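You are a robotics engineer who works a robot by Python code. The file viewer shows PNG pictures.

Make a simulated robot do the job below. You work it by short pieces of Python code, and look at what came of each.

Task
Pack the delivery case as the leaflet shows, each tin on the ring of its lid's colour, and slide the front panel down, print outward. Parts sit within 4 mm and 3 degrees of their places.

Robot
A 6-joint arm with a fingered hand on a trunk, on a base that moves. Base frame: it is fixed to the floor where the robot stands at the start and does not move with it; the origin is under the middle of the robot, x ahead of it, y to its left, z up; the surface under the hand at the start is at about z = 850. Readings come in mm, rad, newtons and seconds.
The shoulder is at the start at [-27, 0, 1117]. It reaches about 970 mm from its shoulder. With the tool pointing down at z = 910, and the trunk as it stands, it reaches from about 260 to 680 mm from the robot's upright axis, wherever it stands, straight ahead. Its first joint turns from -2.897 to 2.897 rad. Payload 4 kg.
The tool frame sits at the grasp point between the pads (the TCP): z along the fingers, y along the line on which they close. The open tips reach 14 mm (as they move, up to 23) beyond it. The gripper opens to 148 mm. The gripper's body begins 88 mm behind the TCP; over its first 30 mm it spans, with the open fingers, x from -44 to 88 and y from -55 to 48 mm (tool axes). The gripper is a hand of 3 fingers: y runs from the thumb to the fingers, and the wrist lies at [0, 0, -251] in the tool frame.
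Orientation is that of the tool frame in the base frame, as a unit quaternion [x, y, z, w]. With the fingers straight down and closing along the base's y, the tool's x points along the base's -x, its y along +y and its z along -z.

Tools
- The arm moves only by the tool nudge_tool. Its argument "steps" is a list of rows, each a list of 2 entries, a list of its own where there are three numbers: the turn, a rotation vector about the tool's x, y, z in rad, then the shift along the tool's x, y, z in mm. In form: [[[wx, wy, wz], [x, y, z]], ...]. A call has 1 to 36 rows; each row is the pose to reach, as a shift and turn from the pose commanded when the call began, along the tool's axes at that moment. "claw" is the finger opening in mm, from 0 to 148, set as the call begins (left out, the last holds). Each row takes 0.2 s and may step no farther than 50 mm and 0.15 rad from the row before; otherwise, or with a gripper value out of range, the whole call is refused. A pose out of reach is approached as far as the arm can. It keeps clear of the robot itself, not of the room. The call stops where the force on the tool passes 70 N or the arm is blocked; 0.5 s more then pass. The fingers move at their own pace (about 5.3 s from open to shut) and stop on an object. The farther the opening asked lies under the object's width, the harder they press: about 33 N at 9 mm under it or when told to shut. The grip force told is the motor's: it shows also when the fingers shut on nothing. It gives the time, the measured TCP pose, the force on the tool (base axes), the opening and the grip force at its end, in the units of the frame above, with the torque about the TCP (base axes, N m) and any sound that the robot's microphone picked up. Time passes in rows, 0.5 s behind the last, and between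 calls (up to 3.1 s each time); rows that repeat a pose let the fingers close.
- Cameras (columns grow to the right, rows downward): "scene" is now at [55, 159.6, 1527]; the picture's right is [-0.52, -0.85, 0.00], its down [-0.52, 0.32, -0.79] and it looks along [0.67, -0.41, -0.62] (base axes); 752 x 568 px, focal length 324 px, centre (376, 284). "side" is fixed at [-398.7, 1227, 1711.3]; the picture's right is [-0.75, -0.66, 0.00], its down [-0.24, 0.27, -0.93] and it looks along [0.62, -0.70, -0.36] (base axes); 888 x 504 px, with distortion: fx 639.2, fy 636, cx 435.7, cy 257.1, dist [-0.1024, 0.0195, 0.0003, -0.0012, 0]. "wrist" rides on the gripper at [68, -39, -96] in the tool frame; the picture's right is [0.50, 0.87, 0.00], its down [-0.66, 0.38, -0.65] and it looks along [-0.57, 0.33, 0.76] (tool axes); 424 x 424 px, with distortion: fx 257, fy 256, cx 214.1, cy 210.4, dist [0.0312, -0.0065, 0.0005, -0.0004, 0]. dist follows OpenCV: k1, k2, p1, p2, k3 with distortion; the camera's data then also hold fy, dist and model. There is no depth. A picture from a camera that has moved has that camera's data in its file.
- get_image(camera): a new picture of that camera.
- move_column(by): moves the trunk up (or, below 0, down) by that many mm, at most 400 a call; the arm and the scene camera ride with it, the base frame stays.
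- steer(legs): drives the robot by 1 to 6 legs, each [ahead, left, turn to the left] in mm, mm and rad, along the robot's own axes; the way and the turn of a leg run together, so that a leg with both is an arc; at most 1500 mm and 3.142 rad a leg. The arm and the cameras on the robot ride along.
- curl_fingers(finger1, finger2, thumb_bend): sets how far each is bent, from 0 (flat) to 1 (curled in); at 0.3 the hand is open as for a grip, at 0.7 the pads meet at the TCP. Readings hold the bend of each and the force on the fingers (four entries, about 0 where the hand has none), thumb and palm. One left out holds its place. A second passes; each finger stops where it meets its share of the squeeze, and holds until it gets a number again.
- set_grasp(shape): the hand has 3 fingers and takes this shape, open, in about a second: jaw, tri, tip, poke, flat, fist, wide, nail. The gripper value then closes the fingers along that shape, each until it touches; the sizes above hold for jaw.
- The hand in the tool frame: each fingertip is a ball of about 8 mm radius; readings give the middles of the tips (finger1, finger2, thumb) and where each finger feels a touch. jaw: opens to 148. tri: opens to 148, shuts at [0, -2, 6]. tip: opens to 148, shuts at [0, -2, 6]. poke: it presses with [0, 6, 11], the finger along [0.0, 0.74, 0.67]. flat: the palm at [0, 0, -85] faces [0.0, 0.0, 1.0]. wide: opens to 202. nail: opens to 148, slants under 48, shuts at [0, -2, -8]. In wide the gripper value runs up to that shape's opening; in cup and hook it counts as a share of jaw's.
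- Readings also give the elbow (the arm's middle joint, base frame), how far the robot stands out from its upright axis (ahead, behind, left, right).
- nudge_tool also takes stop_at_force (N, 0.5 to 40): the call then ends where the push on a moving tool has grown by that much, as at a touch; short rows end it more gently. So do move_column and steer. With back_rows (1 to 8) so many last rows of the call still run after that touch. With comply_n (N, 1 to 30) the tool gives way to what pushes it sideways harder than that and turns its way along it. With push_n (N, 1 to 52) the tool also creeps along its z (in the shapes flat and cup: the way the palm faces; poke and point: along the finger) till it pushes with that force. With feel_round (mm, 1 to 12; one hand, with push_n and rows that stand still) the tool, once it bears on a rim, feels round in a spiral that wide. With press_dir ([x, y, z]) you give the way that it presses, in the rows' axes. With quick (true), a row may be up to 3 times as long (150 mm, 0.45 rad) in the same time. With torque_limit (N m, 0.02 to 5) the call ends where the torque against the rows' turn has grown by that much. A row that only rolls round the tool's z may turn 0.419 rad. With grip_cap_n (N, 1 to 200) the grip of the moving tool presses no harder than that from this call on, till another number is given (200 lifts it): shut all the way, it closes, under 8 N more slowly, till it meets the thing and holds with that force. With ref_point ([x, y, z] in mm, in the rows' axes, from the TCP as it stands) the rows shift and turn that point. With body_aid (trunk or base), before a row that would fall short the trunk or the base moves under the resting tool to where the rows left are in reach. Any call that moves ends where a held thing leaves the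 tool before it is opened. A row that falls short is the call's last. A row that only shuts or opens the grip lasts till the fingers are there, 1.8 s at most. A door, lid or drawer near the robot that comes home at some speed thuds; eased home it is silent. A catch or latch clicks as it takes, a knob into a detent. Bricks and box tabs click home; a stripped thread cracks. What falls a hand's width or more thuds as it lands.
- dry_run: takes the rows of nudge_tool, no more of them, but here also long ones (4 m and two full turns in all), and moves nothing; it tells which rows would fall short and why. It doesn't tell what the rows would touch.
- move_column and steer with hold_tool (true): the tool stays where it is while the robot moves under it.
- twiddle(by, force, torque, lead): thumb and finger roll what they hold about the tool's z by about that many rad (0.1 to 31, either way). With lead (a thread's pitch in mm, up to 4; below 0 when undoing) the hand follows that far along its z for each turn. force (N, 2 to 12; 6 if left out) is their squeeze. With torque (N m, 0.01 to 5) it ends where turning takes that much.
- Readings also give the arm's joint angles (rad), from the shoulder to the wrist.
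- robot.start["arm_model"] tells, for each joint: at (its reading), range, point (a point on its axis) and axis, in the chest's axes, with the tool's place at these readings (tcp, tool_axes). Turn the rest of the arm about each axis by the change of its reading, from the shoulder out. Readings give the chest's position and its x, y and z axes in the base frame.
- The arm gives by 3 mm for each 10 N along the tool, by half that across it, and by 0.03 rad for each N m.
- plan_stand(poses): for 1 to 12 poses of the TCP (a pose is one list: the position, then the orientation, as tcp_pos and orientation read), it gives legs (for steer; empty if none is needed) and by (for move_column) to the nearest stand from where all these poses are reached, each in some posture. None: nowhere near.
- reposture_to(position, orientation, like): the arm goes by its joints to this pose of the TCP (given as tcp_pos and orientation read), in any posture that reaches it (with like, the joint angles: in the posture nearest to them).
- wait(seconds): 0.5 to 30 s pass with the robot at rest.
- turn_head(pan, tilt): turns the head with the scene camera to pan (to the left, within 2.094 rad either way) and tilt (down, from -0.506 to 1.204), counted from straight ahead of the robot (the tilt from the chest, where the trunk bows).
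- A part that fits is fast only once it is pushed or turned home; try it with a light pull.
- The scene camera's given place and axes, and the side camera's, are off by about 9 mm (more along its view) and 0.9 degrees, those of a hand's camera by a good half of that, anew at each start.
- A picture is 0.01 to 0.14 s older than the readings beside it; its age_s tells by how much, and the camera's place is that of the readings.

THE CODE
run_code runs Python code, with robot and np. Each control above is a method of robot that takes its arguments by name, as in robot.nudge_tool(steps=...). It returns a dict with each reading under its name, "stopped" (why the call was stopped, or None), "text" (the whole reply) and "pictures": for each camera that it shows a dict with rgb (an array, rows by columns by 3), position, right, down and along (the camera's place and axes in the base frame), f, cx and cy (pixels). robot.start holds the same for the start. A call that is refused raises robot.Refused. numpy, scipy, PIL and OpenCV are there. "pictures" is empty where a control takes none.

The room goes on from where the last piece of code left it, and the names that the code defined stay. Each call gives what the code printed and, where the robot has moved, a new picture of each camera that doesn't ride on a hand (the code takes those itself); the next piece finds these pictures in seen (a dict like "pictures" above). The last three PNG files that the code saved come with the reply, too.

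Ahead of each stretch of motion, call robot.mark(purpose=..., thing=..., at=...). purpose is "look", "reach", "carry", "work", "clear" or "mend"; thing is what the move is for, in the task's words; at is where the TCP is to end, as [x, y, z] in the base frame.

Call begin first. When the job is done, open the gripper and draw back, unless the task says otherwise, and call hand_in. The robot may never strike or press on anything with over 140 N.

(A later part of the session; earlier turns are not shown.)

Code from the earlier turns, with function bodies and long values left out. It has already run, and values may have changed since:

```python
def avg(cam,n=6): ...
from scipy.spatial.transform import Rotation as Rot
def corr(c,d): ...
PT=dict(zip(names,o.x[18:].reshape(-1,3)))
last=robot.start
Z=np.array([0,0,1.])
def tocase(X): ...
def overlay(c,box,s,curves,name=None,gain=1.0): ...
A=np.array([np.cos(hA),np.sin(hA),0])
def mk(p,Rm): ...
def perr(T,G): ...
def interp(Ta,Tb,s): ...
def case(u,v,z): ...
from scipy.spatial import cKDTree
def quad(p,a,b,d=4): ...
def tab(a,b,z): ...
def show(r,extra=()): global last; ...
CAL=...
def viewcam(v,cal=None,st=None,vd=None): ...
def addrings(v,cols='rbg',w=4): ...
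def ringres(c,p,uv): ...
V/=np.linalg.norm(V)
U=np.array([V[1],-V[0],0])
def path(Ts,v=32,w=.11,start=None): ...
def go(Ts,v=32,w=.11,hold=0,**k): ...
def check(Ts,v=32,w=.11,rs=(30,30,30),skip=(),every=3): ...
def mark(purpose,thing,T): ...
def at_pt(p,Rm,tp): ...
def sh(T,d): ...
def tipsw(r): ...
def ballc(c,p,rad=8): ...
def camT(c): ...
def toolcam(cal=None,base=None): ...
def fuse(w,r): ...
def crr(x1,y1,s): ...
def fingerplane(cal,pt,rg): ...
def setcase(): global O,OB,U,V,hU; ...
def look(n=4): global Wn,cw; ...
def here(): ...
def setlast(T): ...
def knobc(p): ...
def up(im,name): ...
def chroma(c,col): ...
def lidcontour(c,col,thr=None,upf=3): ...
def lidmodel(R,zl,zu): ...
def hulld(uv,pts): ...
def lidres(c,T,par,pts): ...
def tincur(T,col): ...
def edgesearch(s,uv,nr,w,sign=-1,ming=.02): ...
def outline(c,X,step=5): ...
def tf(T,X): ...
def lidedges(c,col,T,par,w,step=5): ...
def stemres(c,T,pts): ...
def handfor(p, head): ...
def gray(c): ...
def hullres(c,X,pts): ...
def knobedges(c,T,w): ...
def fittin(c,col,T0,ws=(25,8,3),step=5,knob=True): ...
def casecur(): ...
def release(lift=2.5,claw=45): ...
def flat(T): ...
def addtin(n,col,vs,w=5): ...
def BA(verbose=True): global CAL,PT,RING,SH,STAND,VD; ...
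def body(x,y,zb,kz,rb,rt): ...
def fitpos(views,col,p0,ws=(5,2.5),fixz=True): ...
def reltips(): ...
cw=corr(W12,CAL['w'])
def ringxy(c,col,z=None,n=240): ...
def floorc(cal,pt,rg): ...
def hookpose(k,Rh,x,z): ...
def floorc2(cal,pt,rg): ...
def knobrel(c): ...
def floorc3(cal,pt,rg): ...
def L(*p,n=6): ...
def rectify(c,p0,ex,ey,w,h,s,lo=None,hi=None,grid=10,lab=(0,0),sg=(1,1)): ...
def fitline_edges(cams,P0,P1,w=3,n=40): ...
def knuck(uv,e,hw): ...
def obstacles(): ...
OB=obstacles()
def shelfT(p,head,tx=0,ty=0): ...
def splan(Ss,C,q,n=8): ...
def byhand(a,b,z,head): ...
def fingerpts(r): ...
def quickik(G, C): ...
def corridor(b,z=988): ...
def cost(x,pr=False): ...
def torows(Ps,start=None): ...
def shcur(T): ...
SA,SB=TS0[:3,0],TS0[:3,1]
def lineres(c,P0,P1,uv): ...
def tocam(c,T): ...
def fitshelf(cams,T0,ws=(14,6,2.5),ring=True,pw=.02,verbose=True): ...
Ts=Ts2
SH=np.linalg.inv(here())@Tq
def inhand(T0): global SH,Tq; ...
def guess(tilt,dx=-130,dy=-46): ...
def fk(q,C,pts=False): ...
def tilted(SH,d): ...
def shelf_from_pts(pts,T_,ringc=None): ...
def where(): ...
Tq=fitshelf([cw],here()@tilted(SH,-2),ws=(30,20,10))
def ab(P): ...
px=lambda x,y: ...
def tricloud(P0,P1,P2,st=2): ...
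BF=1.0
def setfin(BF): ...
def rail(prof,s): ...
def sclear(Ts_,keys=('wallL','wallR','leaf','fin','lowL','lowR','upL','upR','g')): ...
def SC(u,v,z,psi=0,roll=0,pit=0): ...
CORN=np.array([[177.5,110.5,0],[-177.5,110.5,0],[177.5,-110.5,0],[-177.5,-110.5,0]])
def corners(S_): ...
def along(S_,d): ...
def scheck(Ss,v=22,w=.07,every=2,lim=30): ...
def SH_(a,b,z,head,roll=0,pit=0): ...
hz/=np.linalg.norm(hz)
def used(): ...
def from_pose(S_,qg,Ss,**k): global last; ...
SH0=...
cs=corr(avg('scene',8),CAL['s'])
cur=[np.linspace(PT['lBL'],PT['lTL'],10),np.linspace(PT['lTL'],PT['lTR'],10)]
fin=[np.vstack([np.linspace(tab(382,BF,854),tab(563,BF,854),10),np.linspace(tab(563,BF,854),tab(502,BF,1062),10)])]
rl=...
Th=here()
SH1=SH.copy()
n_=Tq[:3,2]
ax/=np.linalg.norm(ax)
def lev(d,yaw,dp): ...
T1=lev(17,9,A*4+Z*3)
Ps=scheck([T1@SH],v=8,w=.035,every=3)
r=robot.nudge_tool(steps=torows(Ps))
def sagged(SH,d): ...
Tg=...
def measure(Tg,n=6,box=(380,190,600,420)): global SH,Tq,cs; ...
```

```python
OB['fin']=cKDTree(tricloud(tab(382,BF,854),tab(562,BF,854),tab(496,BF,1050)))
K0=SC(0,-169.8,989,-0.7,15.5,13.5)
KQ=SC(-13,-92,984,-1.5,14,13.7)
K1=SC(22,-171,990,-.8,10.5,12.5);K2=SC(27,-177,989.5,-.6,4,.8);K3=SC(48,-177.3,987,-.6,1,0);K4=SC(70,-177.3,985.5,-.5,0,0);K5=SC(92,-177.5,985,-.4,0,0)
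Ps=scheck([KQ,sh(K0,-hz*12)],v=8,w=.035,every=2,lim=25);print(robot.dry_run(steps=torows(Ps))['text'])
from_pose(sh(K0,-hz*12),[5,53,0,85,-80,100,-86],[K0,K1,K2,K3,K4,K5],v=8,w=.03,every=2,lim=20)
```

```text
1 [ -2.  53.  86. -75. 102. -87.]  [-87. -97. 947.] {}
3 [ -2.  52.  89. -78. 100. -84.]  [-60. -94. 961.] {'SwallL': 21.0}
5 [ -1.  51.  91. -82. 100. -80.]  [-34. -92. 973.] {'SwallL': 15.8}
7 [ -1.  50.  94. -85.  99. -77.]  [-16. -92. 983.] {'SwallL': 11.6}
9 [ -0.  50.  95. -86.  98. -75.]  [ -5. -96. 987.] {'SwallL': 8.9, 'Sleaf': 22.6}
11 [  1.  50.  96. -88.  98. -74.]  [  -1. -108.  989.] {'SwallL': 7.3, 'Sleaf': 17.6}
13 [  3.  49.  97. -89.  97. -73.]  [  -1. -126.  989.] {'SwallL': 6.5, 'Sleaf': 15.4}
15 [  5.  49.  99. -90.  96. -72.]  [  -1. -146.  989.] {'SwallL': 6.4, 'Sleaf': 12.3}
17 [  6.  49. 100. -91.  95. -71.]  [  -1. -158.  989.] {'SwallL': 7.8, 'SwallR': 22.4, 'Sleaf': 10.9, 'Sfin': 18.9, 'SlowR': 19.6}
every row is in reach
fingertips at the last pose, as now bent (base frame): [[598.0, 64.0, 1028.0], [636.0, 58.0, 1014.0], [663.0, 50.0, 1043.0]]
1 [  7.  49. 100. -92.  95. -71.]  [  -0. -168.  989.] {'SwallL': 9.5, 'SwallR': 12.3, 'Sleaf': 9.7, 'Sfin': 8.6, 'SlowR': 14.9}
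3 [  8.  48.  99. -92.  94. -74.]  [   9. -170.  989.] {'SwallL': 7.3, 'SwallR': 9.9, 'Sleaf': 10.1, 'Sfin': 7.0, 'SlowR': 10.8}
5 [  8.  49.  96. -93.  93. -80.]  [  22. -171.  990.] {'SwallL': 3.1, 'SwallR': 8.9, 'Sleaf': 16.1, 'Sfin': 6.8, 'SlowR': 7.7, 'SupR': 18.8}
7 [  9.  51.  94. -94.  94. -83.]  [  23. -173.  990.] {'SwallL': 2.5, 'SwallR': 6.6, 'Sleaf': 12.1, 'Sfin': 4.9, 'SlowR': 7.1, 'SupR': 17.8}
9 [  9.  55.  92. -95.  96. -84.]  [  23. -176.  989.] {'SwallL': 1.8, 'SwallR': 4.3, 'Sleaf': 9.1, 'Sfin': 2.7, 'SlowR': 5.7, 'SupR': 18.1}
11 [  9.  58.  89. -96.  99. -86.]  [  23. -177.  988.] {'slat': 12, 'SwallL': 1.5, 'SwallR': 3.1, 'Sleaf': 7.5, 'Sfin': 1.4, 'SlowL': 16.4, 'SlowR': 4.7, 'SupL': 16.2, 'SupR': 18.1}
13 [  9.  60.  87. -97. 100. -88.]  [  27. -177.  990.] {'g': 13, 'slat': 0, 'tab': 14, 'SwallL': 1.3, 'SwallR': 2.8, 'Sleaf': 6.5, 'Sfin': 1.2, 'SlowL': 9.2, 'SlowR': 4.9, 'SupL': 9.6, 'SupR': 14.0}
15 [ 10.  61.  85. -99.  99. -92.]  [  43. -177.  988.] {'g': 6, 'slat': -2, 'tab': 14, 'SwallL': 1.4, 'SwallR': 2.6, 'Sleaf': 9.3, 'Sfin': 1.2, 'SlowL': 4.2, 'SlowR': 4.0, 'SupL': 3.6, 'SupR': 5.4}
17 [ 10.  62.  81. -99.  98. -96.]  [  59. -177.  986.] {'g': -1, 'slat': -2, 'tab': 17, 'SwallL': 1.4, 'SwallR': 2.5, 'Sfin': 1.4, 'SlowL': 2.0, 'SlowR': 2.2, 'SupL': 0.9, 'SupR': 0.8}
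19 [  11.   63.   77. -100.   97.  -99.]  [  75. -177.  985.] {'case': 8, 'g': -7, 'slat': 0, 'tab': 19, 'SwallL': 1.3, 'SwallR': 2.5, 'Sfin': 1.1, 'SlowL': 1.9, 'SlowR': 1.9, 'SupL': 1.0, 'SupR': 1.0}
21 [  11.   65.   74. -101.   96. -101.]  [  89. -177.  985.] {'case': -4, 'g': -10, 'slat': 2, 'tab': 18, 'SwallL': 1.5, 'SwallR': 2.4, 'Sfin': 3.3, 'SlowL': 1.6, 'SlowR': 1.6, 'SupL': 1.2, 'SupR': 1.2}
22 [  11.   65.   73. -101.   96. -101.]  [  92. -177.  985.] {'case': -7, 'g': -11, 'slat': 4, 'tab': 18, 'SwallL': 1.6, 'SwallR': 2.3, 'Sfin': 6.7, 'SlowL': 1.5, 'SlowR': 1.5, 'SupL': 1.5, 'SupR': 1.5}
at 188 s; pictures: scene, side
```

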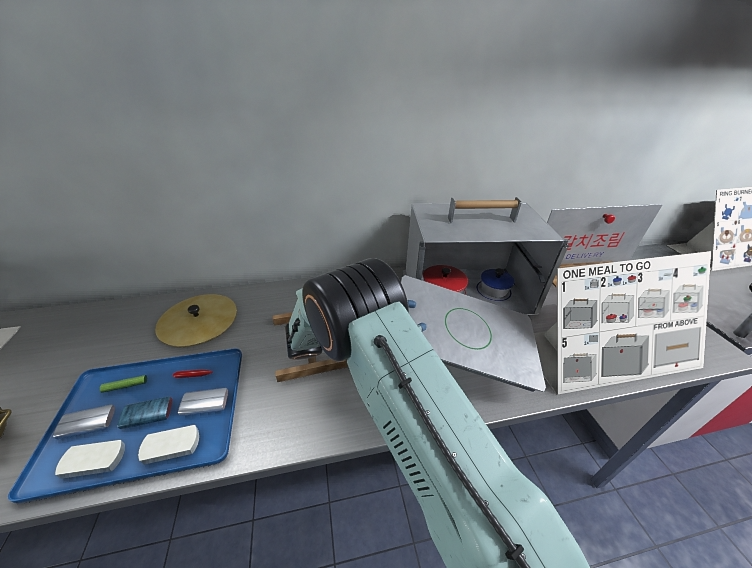

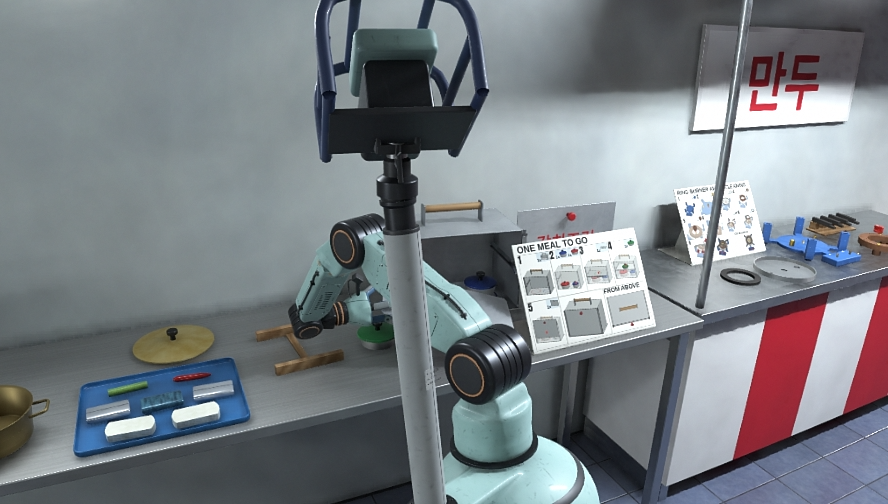

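```python
KA=sh(K0,-hz*16-U*2)
HS=np.linalg.inv(SH)
Ps=path([SC(-17,-95,982,-2,13.5,13.7)@HS,KA@HS],8,.035)
print(min(min(sclear(T_@SH).values()) for T_ in Ps))
mark('carry','shelf',K4@HS)
r=robot.nudge_tool(steps=torows(Ps)); show(r); Tcmd=Ps[-1]
look(1);measure(here()@SH); print('want ',corners(KA))
```

```text
8.3
stopped None; t 191.6; tcp_pos [634.9, 63.4, 1017.2]; wrist_force [0.7, -1.0, -2.5]; wrist_torque [0.35, -0.12, 0.0]; finger_gap 52.7; finger_force 8.7; bend [0.53, 0.73, 0.53]; finger forces [3.5, 10.2, 0.0, 0.0, 4.2, 0.1]; fingertips [[34.0, 20.4, 6.1], [-1.5, 2.4, 0.7], [-0.6, -39.5, 5.9]]; q [  6.  49. 100. -91.  96. -72.]
  > touch: [[35.7, 28.7, -67.7], [2.8, 0.7, 2.8], [-7.4, -48.4, -23.0]]
  > joints allow a turn about the tool's z of: [4.189, -1.745]
shelf fit [ 6.54  3.11 -1.05  0.16 -0.19 -0.11] [41, 3, 24, 36, 22] 0.13 pos [589.28 -65.93 999.21] ypr [-120.58   12.86   16.03]
shelf fit [-4.62 -2.31 -0.94  0.04 -0.14 -0.47] [71, 26, 30, 28, 1] 0.08 pos [590.06 -60.77 998.74] ypr [-121.08   12.85   15.96]
shelf fit [-1.98 -1.64  2.46 -0.23  0.24  0.3 ] [41, 4, 26, 35, 11, 70, 28, 27, 28, 1, 70, 28, 27, 28, 1] 0.11 pos [ 588.91  -58.31 1001.05] ypr [-120.72   13.01   15.81]
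wrist [[-0.5, -160.2, 989.5], [-17.8, 185.5, 1068.5], [-213.4, -157.2, 930.0], [-230.6, 188.5, 1009.0]]
scene [[-4.2, -156.4, 988.9], [-18.5, 189.4, 1067.9], [-217.1, -151.6, 929.6], [-231.3, 194.2, 1008.6]]
both  [[-5.4, -154.2, 990.4], [-21.8, 191.3, 1070.3], [-218.4, -150.7, 931.8], [-234.8, 194.8, 1011.7]] {'wallL': 10.8, 'wallR': 27.2, 'leaf': 6.9, 'fin': 23.1, 'lowL': 79.6, 'lowR': 25.3, 'upL': 79.7, 'upR': 49.6, 'g': 140.3}
slip [ 0.75  0.45 -0.31 -0.22  0.16 -0.11]
want  [[-2.8, -153.8, 989.0], [-20.8, 191.6, 1068.9], [-215.8, -151.2, 929.9], [-233.7, 194.2, 1009.8]]
at 192 s; pictures: scene, side, w.png, s.png
```

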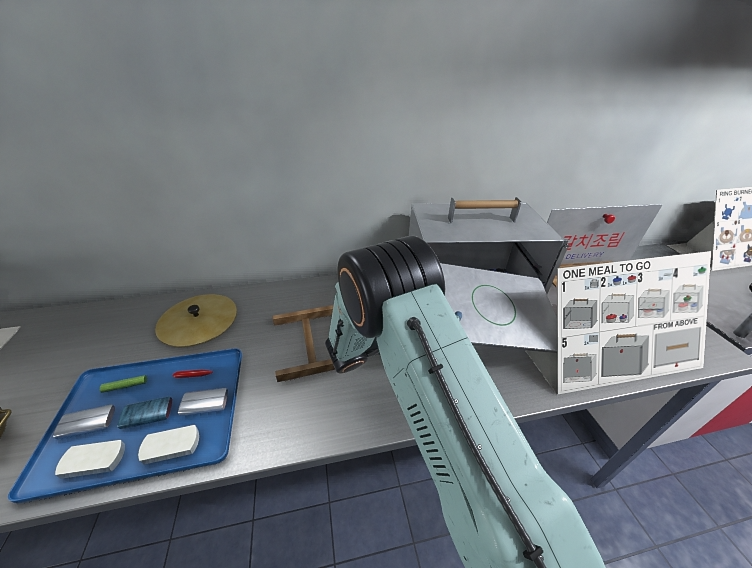

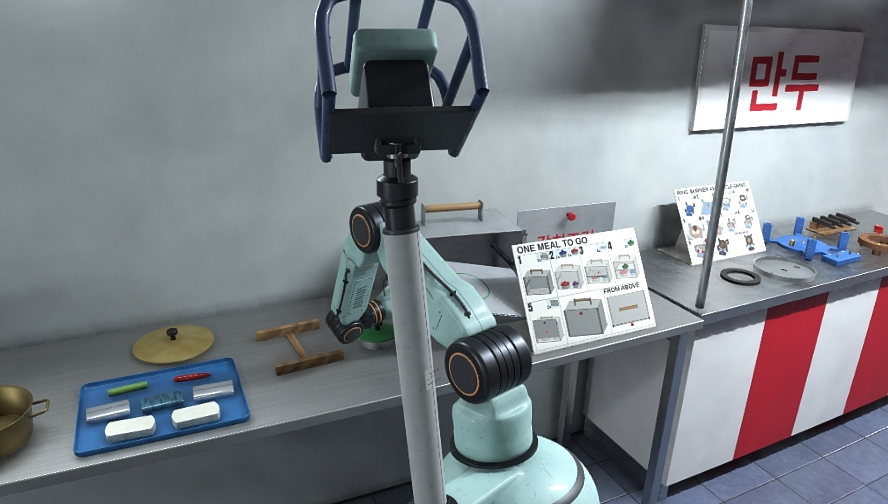

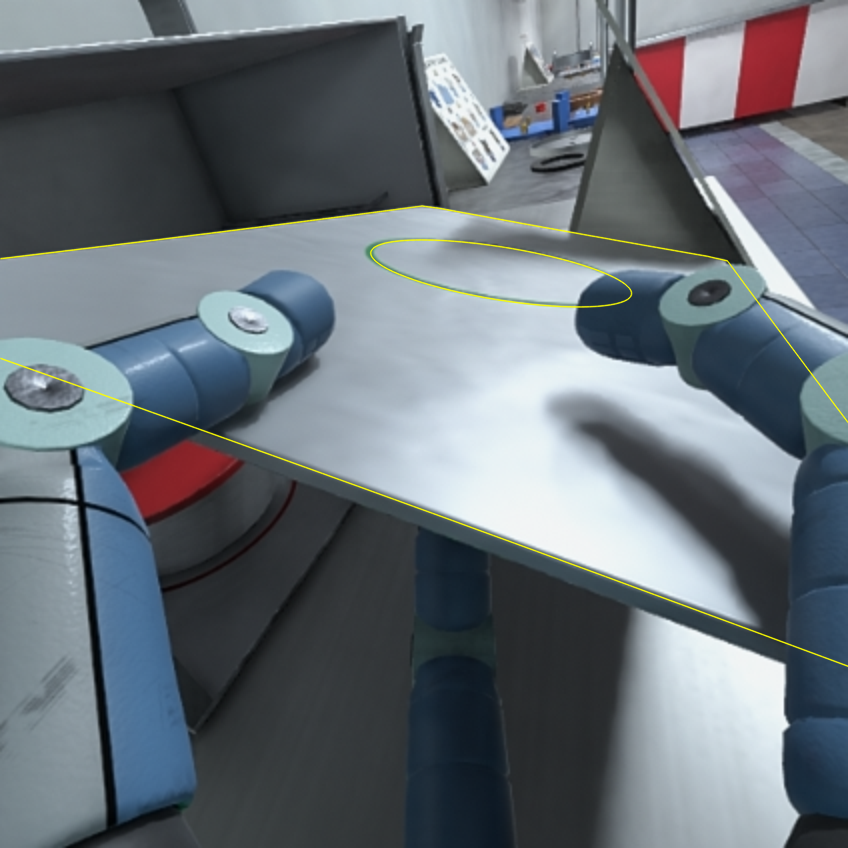

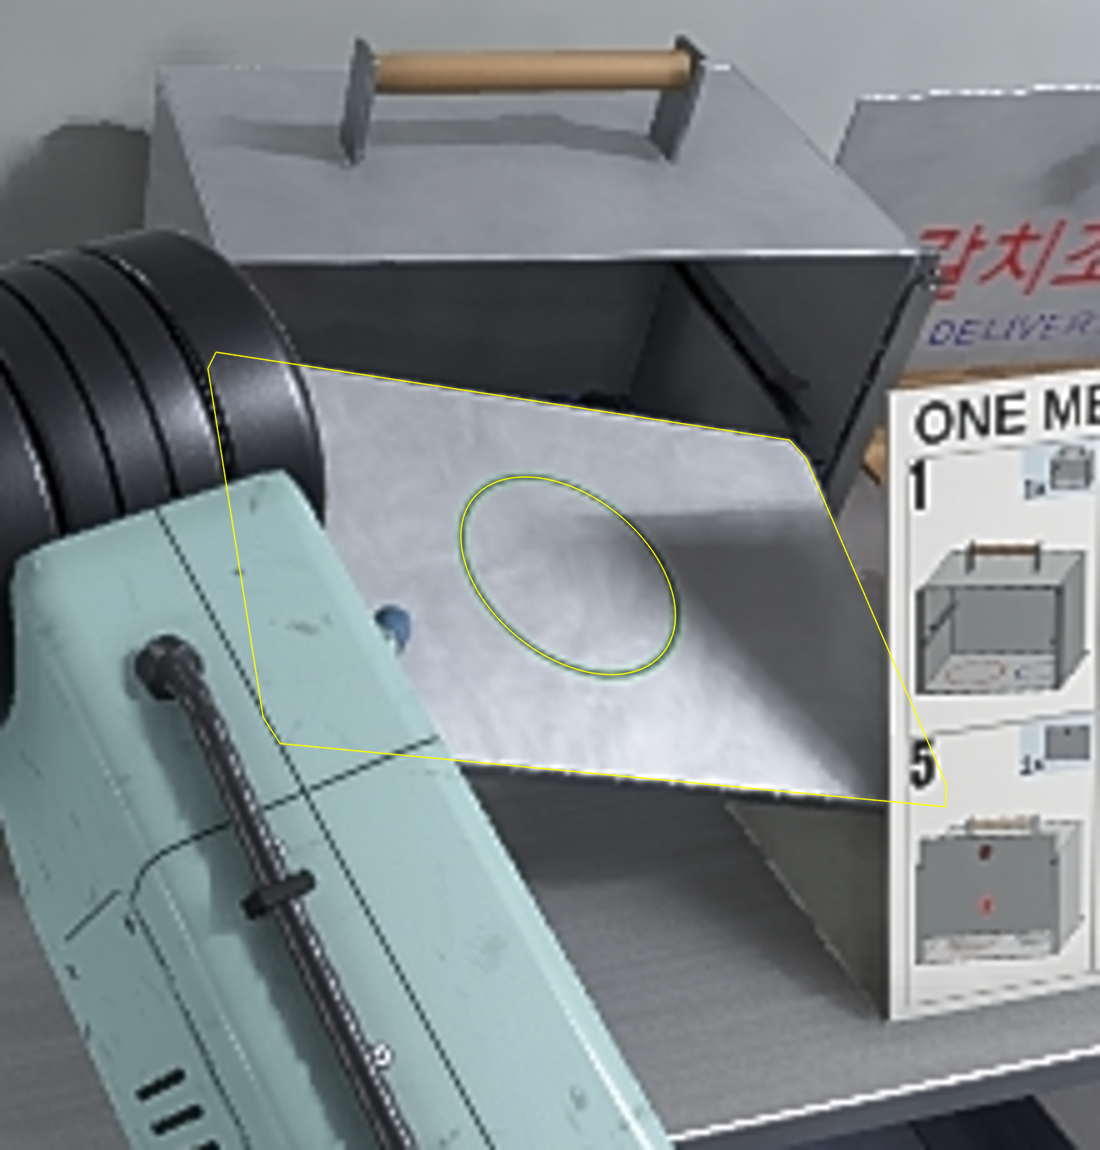

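```python
HS=np.linalg.inv(SH)
KB=SC(25,-175.2,991,-.6,6.5,7)
Ps=path([SC(0,-169.3,990,-.7,15.5,13.5)@HS,SC(21,-170.5,991,-.8,11,12.7)@HS,KB@HS],6,.028)
print(min(min(sclear(T_@SH).values()) for T_ in Ps),len(Ps))
r=robot.nudge_tool(steps=torows(Ps),stop_at_force=5); show(r); Tcmd=Ps[-1]
look(1);measure(here()@SH); print('want ',corners(KB))
```

```text
1.9 14
stopped None; t 195.0; tcp_pos [658.5, 29.1, 1004.8]; wrist_force [-0.2, 0.0, -2.6]; wrist_torque [0.36, -0.14, -0.02]; finger_gap 52.7; finger_force 8.6; bend [0.53, 0.73, 0.53]; finger forces [3.2, 10.4, 0.1, 0.0, 4.3, 0.0]; fingertips [[34.0, 20.4, 6.1], [-3.3, 1.3, 1.6], [-0.6, -39.5, 5.9]]; q [  9.  54.  92. -95.  96. -85.]
  > touch: [[36.1, 29.1, -66.1], [1.6, -0.7, 4.2], [-6.6, -48.2, -24.1]]
  > joints allow a turn about the tool's z of: [4.363, -1.396]
shelf fit [ 0.02  2.09 -1.28 -0.2   0.44  0.18] [39, 1, 27, 35, 10] 0.08 pos [608.3  -93.71 996.69] ypr [-123.45    7.61    6.41]
shelf fit [ 0.47  0.13  0.09  0.34 -0.12 -0.04] [72, 29, 30, 37, 4] 0.06 pos [608.14 -94.18 996.72] ypr [-123.51    7.49    6.75]
shelf fit [ 0.19  0.24 -0.29 -0.21  0.05 -0.02] [38, 3, 27, 35, 14, 72, 29, 33, 37, 5, 72, 29, 33, 37, 5] 0.13 pos [608.28 -94.46 996.44] ypr [-123.52    7.55    6.53]
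wrist [[25.4, -176.1, 985.4], [25.4, 175.7, 1032.4], [-194.2, -172.8, 961.0], [-194.2, 179.0, 1008.0]]
scene [[25.3, -176.8, 986.4], [25.6, 175.1, 1032.7], [-194.2, -173.2, 960.7], [-193.8, 178.8, 1007.0]]
both  [[25.6, -176.9, 985.6], [26.0, 175.0, 1032.2], [-194.0, -173.4, 960.7], [-193.6, 178.6, 1007.3]] {'wallL': 3.8, 'wallR': 3.0, 'leaf': 12.5, 'fin': 1.6, 'lowL': 38.8, 'lowR': 2.3, 'upL': 27.7, 'upR': 16.9, 'g': 128.2}
slip [-2.43 -1.13  1.26 -0.05 -0.38  0.11]
want  [[25.0, -175.2, 991.0], [23.8, 177.2, 1034.0], [-194.6, -172.9, 966.0], [-195.8, 179.5, 1009.0]]
at 195 s; pictures: scene, side, w.png, s.png
```

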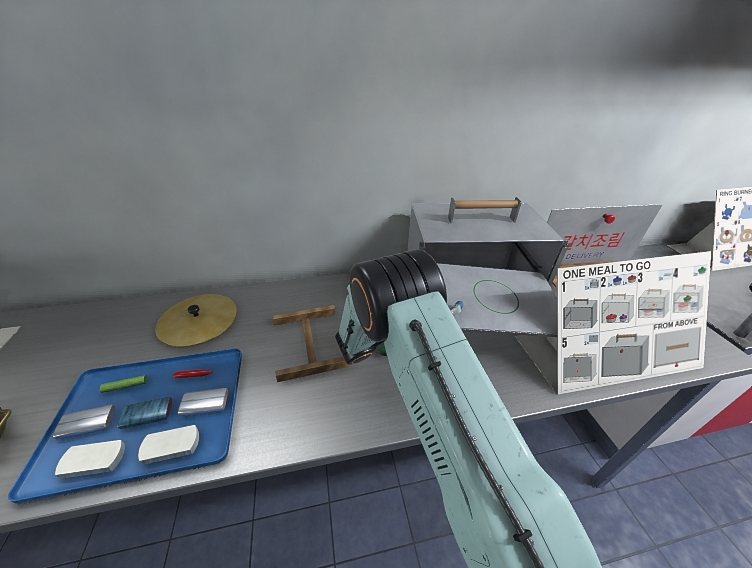

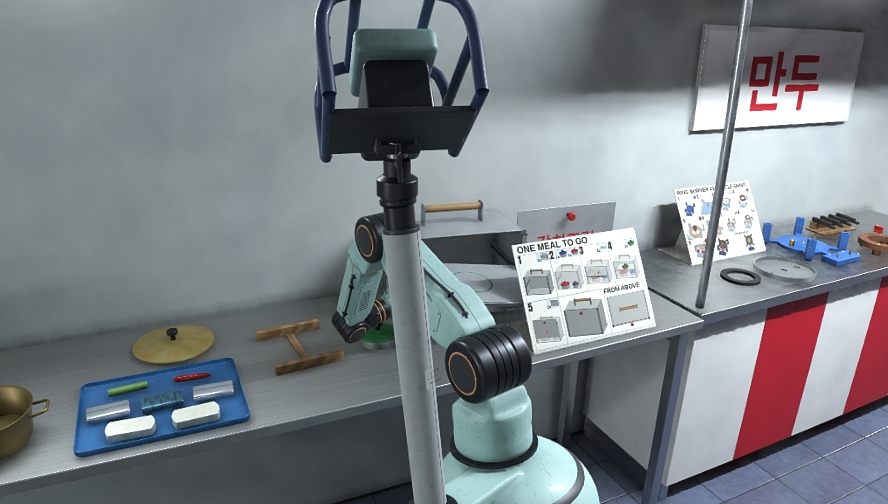

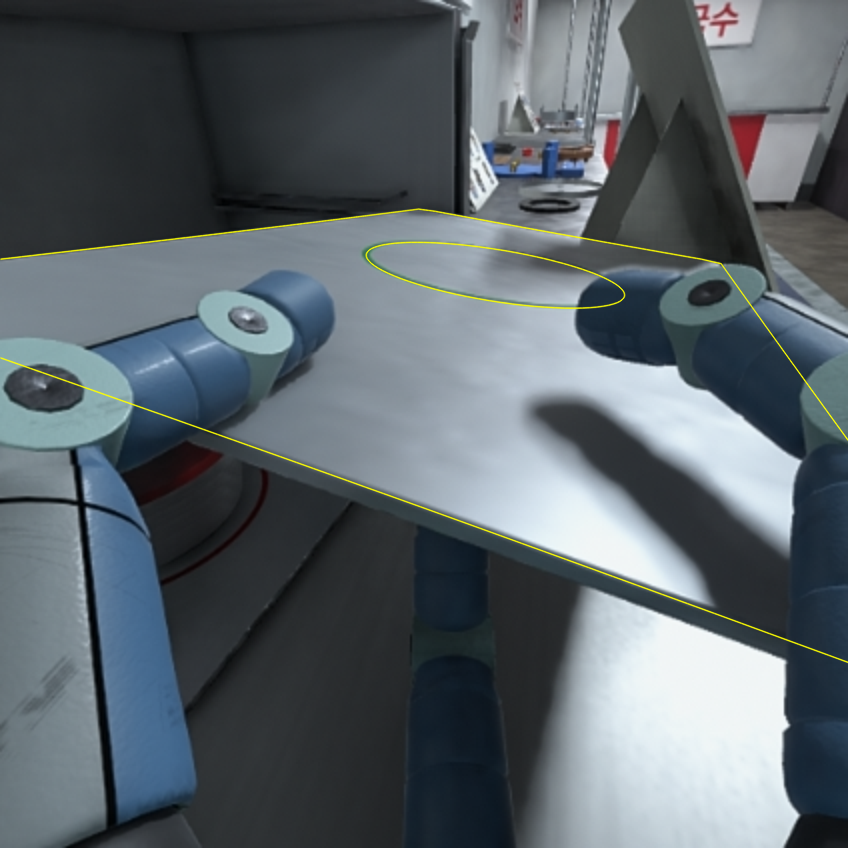

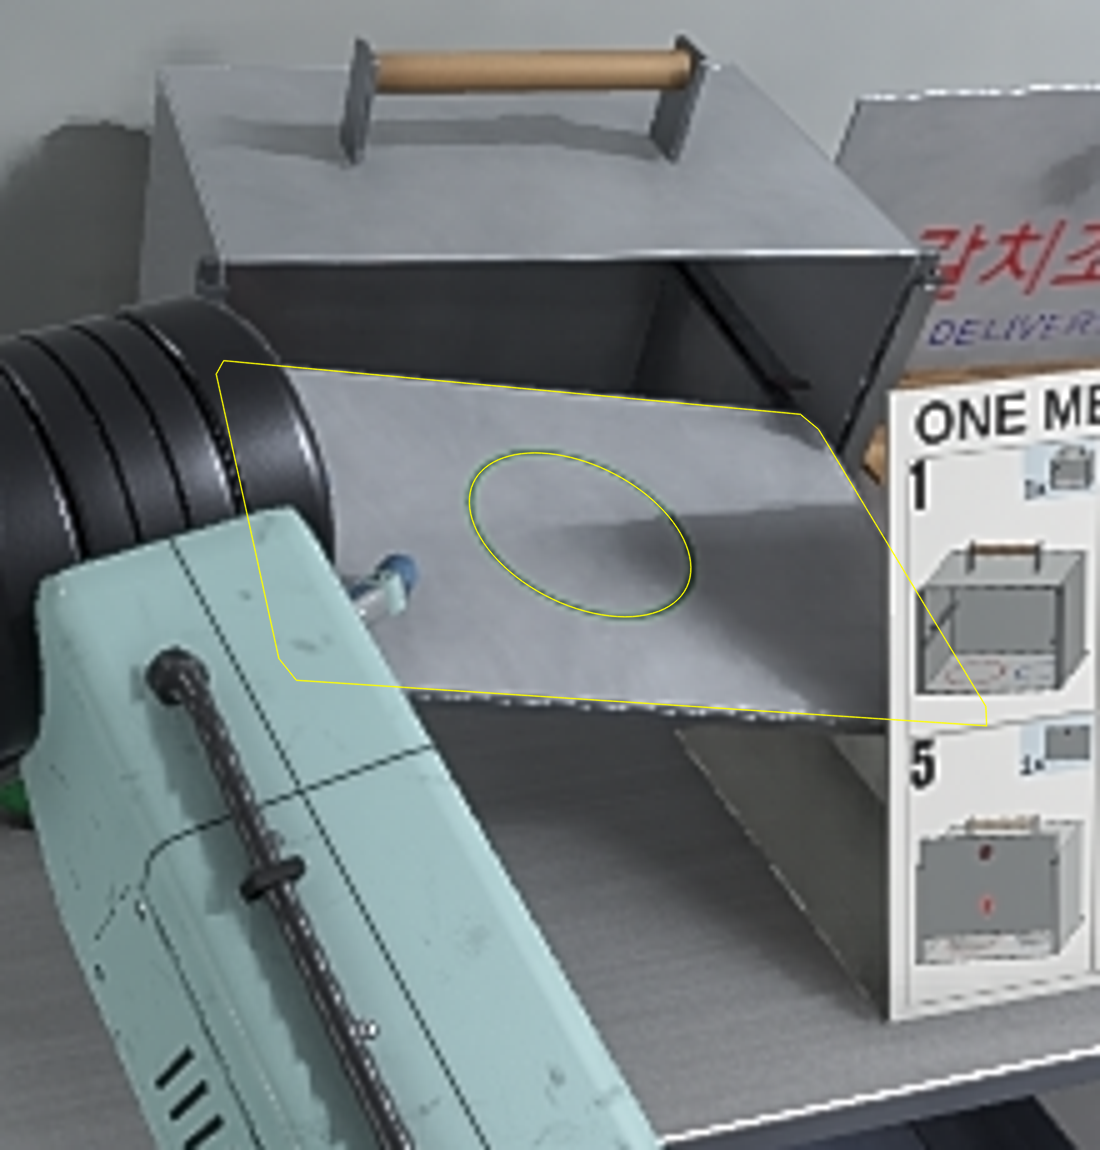

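```python
HS=np.linalg.inv(SH)
def SL(u,v,z,psi,roll,pit):
    S_=SC(0,0,0,psi,roll,pit);return sh(S_,case(u,v,z)-tf(S_,CORN[1:2])[0])
KC=SL(30,177.7,991,-.6,3.6,2.8);KD=SL(46,177.7,988,-.5,1.2,2.8)
Ps=scheck([KC,KD],v=5,w=.022,lim=20)
r=robot.nudge_tool(steps=torows(Ps),stop_at_force=5); show(r); Tcmd=Ps[-1]
look(1);measure(here()@sagged(SH,-2)); print('want ',corners(KD))
```

```text
1 [  9.  55.  91. -95.  96. -85.]  [  25. -177.  981.] {'SwallL': 3.3, 'SwallR': 3.0, 'Sleaf': 13.0, 'Sfin': 1.4, 'SlowR': 0.5, 'SupR': 17.9}
3 [  9.  58.  90. -96.  97. -85.]  [  25. -177.  976.] {'slat': 17, 'SwallL': 2.3, 'SwallR': 2.9, 'Sleaf': 14.4, 'Sfin': 1.0, 'SlowL': 15.8, 'SlowR': 0.3, 'SupL': 14.6}
5 [  9.  59.  89. -96.  98. -86.]  [  26. -177.  974.] {'g': 19, 'slat': 7, 'SwallL': 1.8, 'SwallR': 2.9, 'Sleaf': 14.4, 'Sfin': 0.9, 'SlowL': 9.3, 'SlowR': 0.6, 'SupL': 11.5}
7 [  9.  60.  88. -97.  98. -87.]  [  28. -177.  974.] {'g': 16, 'slat': 4, 'tab': 17, 'SwallL': 1.5, 'SwallR': 3.0, 'Sleaf': 13.8, 'Sfin': 0.4, 'SlowL': 6.3, 'SlowR': 1.2, 'SupL': 10.9}
9 [  9.  60.  87. -97.  98. -90.]  [  37. -177.  971.] {'g': 14, 'slat': 3, 'tab': 18, 'SwallL': 1.4, 'SwallR': 3.0, 'Sleaf': 15.9, 'Sfin': 0.7, 'SlowL': 3.9, 'SlowR': 2.2, 'SupL': 7.3}
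11 [ 10.  60.  86. -97.  97. -91.]  [  43. -177.  971.] {'g': 11, 'slat': 4, 'SwallL': 1.4, 'SwallR': 3.0, 'Sfin': 0.7, 'SlowL': 3.8, 'SlowR': 3.3, 'SupL': 4.3}
stopped None; t 198.1; tcp_pos [674.9, 19.9, 977.4]; wrist_force [-0.2, 0.8, -2.8]; wrist_torque [0.17, -0.07, -0.06]; finger_gap 52.7; finger_force 6.4; bend [0.53, 0.74, 0.53]; finger forces [2.1, 7.3, 0.0, 0.0, 3.3, 0.1]; fingertips [[34.0, 20.4, 6.1], [-1.3, 0.8, 0.7], [-0.6, -39.5, 5.9]]; q [ 10.  60.  86. -98.  97. -91.]
  > touch: [[34.5, 29.3, -67.3], [2.7, -1.0, 0.6], [-7.0, -46.9, -22.0]]
  > joints allow a turn about the tool's z of: [4.538, -1.396]
shelf fit [ 4.22  1.7  -0.86  0.19 -0.13  0.15] [47, 11, 14, 36, 18] 0.2 pos [ 623.94 -108.46  983.71] ypr [-123.6     0.44    1.52]
shelf fit [-4.46 -2.71 -0.23  0.42 -0.01 -0.55] [72, 32, 25, 23, 8] 0.1 pos [ 624.16 -103.26  983.44] ypr [-124.15    0.45    1.93]
shelf fit [-0.79 -1.08  1.21 -0.24  0.03  0.45] [46, 13, 17, 35, 13, 72, 33, 29, 23, 7, 72, 33, 29, 23, 7] 0.14 pos [ 623.67 -101.98  984.62] ypr [-123.7     0.47    1.69]
wrist [[46.8, -180.1, 985.3], [47.7, 174.9, 988.0], [-174.2, -179.4, 979.4], [-173.2, 175.6, 982.1]]
scene [[42.3, -176.6, 985.8], [46.7, 178.3, 988.5], [-178.5, -173.9, 978.3], [-174.1, 181.1, 981.1]]
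both  [[42.6, -175.0, 986.4], [44.2, 180.0, 989.3], [-178.3, -173.9, 979.9], [-176.7, 181.0, 982.8]] {'wallL': 0.6, 'wallR': 4.8, 'leaf': 16.6, 'fin': 2.5, 'lowL': 5.2, 'lowR': 2.3, 'upL': 3.7, 'upR': 6.9, 'g': 103.4}
slip [ 6.59 -1.15 -0.45  0.96  1.85 -0.49]
want  [[43.3, -176.9, 970.7], [46.0, 177.7, 988.0], [-177.7, -174.9, 966.0], [-174.9, 179.6, 983.4]]
at 198 s; pictures: scene, side, w.png, s.png
```

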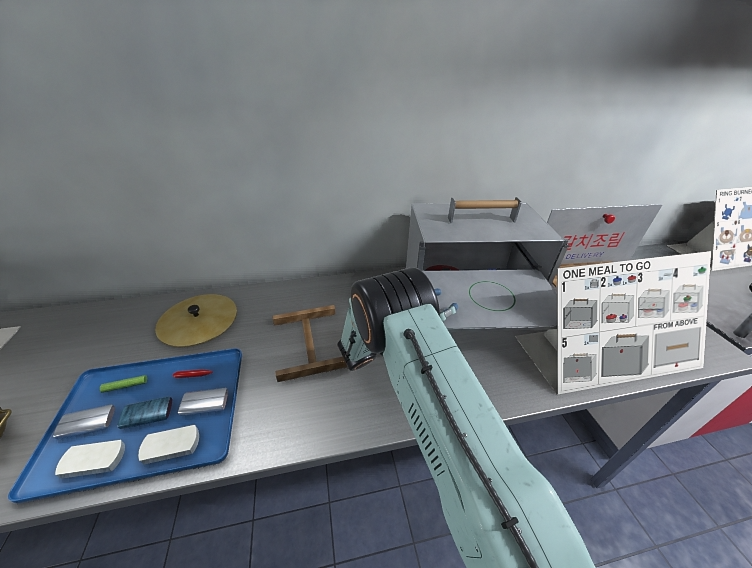

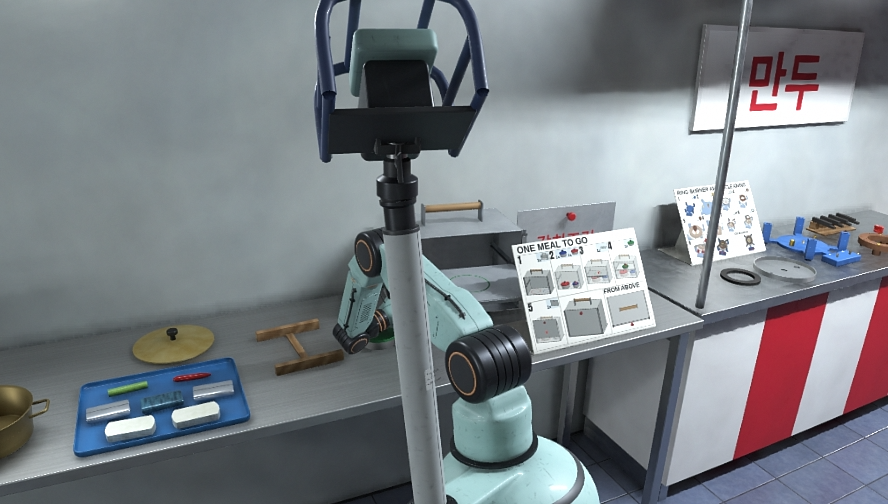

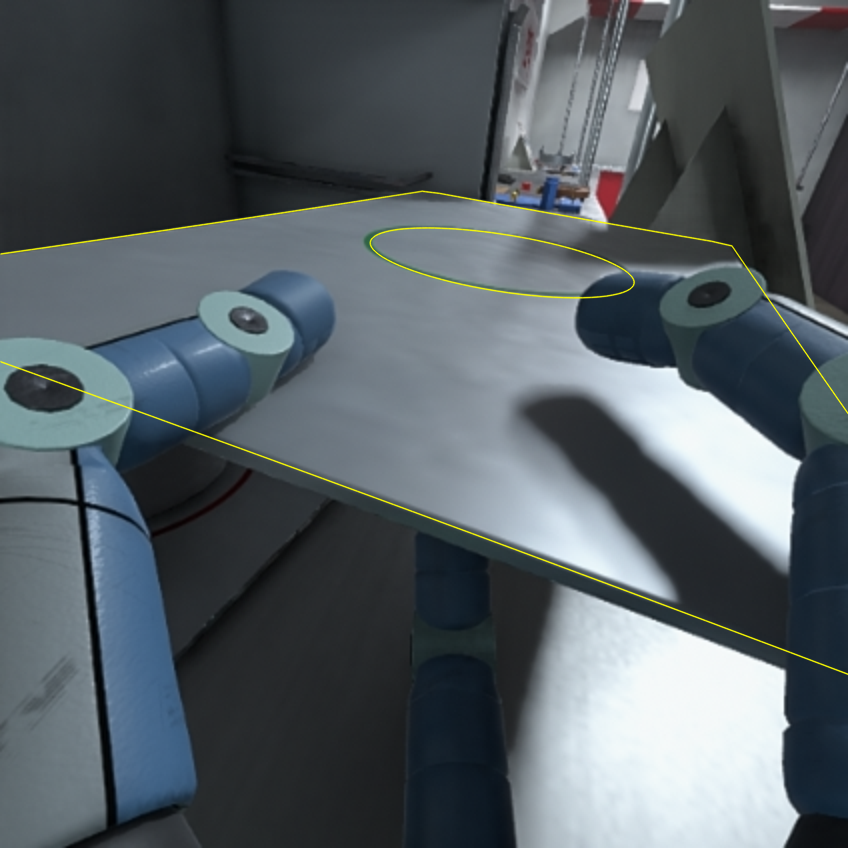

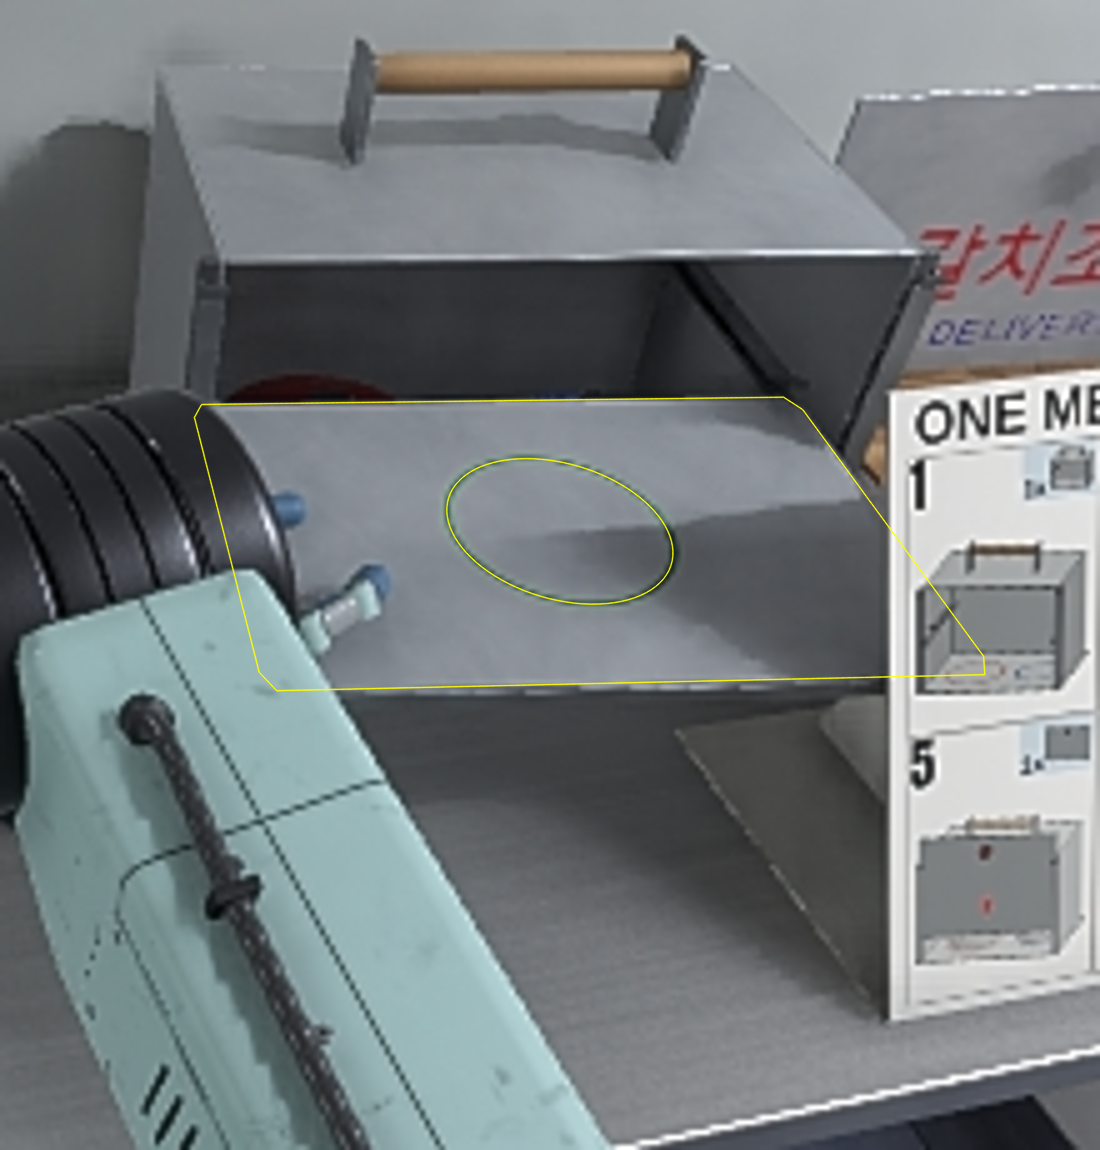

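```python
Th=here()
piv=tf(Tq,np.array([[-150,-10,0]]))[0]
def about(T,piv,rv,dp): return mk(piv+dp,Rot.from_rotvec(np.radians(rv)).as_matrix())@mk(-piv,np.eye(3))@T
T1=about(Th,piv,U*0.8+V*0.8,U*12-Z*0.8);T2=about(Th,piv,U*2.6+V*1.2,U*33-Z*1.2)
print(corners(T1@SH),corners(T2@SH))
Ps=scheck([T1@SH,T2@SH],v=5,w=.022,lim=20)
mark('work','shelf',T2)
r=robot.nudge_tool(steps=torows(Ps),stop_at_force=5); show(r); Tcmd=Ps[-1]
look(1);measure(sh(Tq,U*32-Z*1))
```

```text
[[54.6, -175.0, 979.4], [56.3, 180.0, 987.2], [-166.4, -173.8, 976.0], [-164.7, 181.1, 983.8]] [[75.5, -174.6, 967.9], [77.3, 179.9, 986.8], [-145.5, -173.4, 966.0], [-143.7, 181.1, 985.0]]
1 [ 10.  60.  85. -98.  96. -92.]  [  48. -175.  983.] {'g': 8, 'slat': 5, 'SwallL': 0.4, 'SwallR': 4.8, 'Sleaf': 18.3, 'Sfin': 2.3, 'SlowL': 4.3, 'SlowR': 0.2, 'SupL': 2.4, 'SupR': 7.0}
3 [ 10.  60.  83. -98.  95. -94.]  [  57. -175.  978.] {'g': 4, 'slat': 6, 'SwallL': 0.4, 'SwallR': 4.8, 'Sfin': 2.3, 'SlowL': 3.1, 'SlowR': 0.3, 'SupL': 0.5, 'SupR': 7.6}
5 [ 10.  61.  81. -98.  94. -95.]  [  66. -175.  973.] {'case': 18, 'g': 2, 'slat': 8, 'SwallL': 0.3, 'SwallR': 4.9, 'Sfin': 2.2, 'SlowL': 2.8, 'SlowR': 0.5, 'SupL': 0.2, 'SupR': 10.8}
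7 [ 10.  61.  79. -98.  93. -97.]  [  74. -175.  969.] {'case': 10, 'g': 2, 'slat': 11, 'SwallL': 0.3, 'SwallR': 5.0, 'Sfin': 2.3, 'SlowL': 2.8, 'SlowR': 3.2, 'SupL': 0.1, 'SupR': 15.7}
8 [ 10.  61.  79. -98.  93. -97.]  [  75. -175.  968.] {'case': 9, 'g': 2, 'slat': 13, 'SwallL': 0.3, 'SwallR': 5.1, 'Sfin': 2.3, 'SlowL': 2.7, 'SlowR': 5.9, 'SupL': 0.1, 'SupR': 18.3}
stopped None; t 200.5; tcp_pos [701.5, 2.3, 975.6]; wrist_force [-0.1, 0.2, -1.3]; wrist_torque [0.07, -0.09, -0.06]; finger_gap 52.7; finger_force 5.5; bend [0.53, 0.75, 0.54]; finger forces [1.7, 6.2, 0.0, 0.0, 2.5, 0.0]; fingertips [[34.0, 18.8, 5.6], [0.6, 0.1, -1.2], [0.8, -39.7, 7.0]]; q [ 10.  62.  78. -98.  93. -97.]
  > touch: [[34.3, 27.7, -69.9], [4.8, -2.0, 0.0], [-6.8, -45.5, -19.6]]
  > joints allow a turn about the tool's z of: [4.712, -1.222]
shelf fit [ 2.52 -0.99  0.67 -0.98  0.06 -1.53] [56, 22, 16, 35, 19] 0.19 pos [ 648.13 -121.15  984.24] ypr [-125.23    0.56    0.69]
shelf fit [-4.41 -5.01  3.29  0.26 -0.22  0.15] [71, 35, 28, 38, 9] 0.1 pos [ 646.54 -114.67  987.51] ypr [-125.09    0.33    0.95]
shelf fit [ 1.96  3.93 -3.3   0.15 -0.04 -0.17] [56, 21, 19, 34, 12, 71, 34, 28, 38, 10, 71, 34, 28, 38, 10] 0.13 pos [ 648.68 -118.55  984.27] ypr [-125.26    0.29    1.1 ]
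wrist [[68.9, -180.4, 983.9], [79.9, 174.5, 987.3], [-152.0, -173.4, 981.2], [-140.9, 181.4, 984.6]]
scene [[64.4, -175.6, 988.3], [74.6, 179.3, 990.4], [-156.5, -169.2, 984.7], [-146.3, 185.6, 986.7]]
both  [[67.8, -177.9, 985.5], [79.0, 176.9, 987.3], [-153.1, -170.9, 981.2], [-141.8, 183.9, 983.0]] {'wallL': 0.5, 'wallR': 2.2, 'leaf': 38.1, 'fin': 4.8, 'lowL': 2.7, 'lowR': 1.2, 'upL': 0.5, 'upR': 1.0, 'g': 101.2}
slip [ 8.17 -0.46  0.87 -0.22  3.14 -0.98]
at 200 s; pictures: scene, side, w.png, s.png
```

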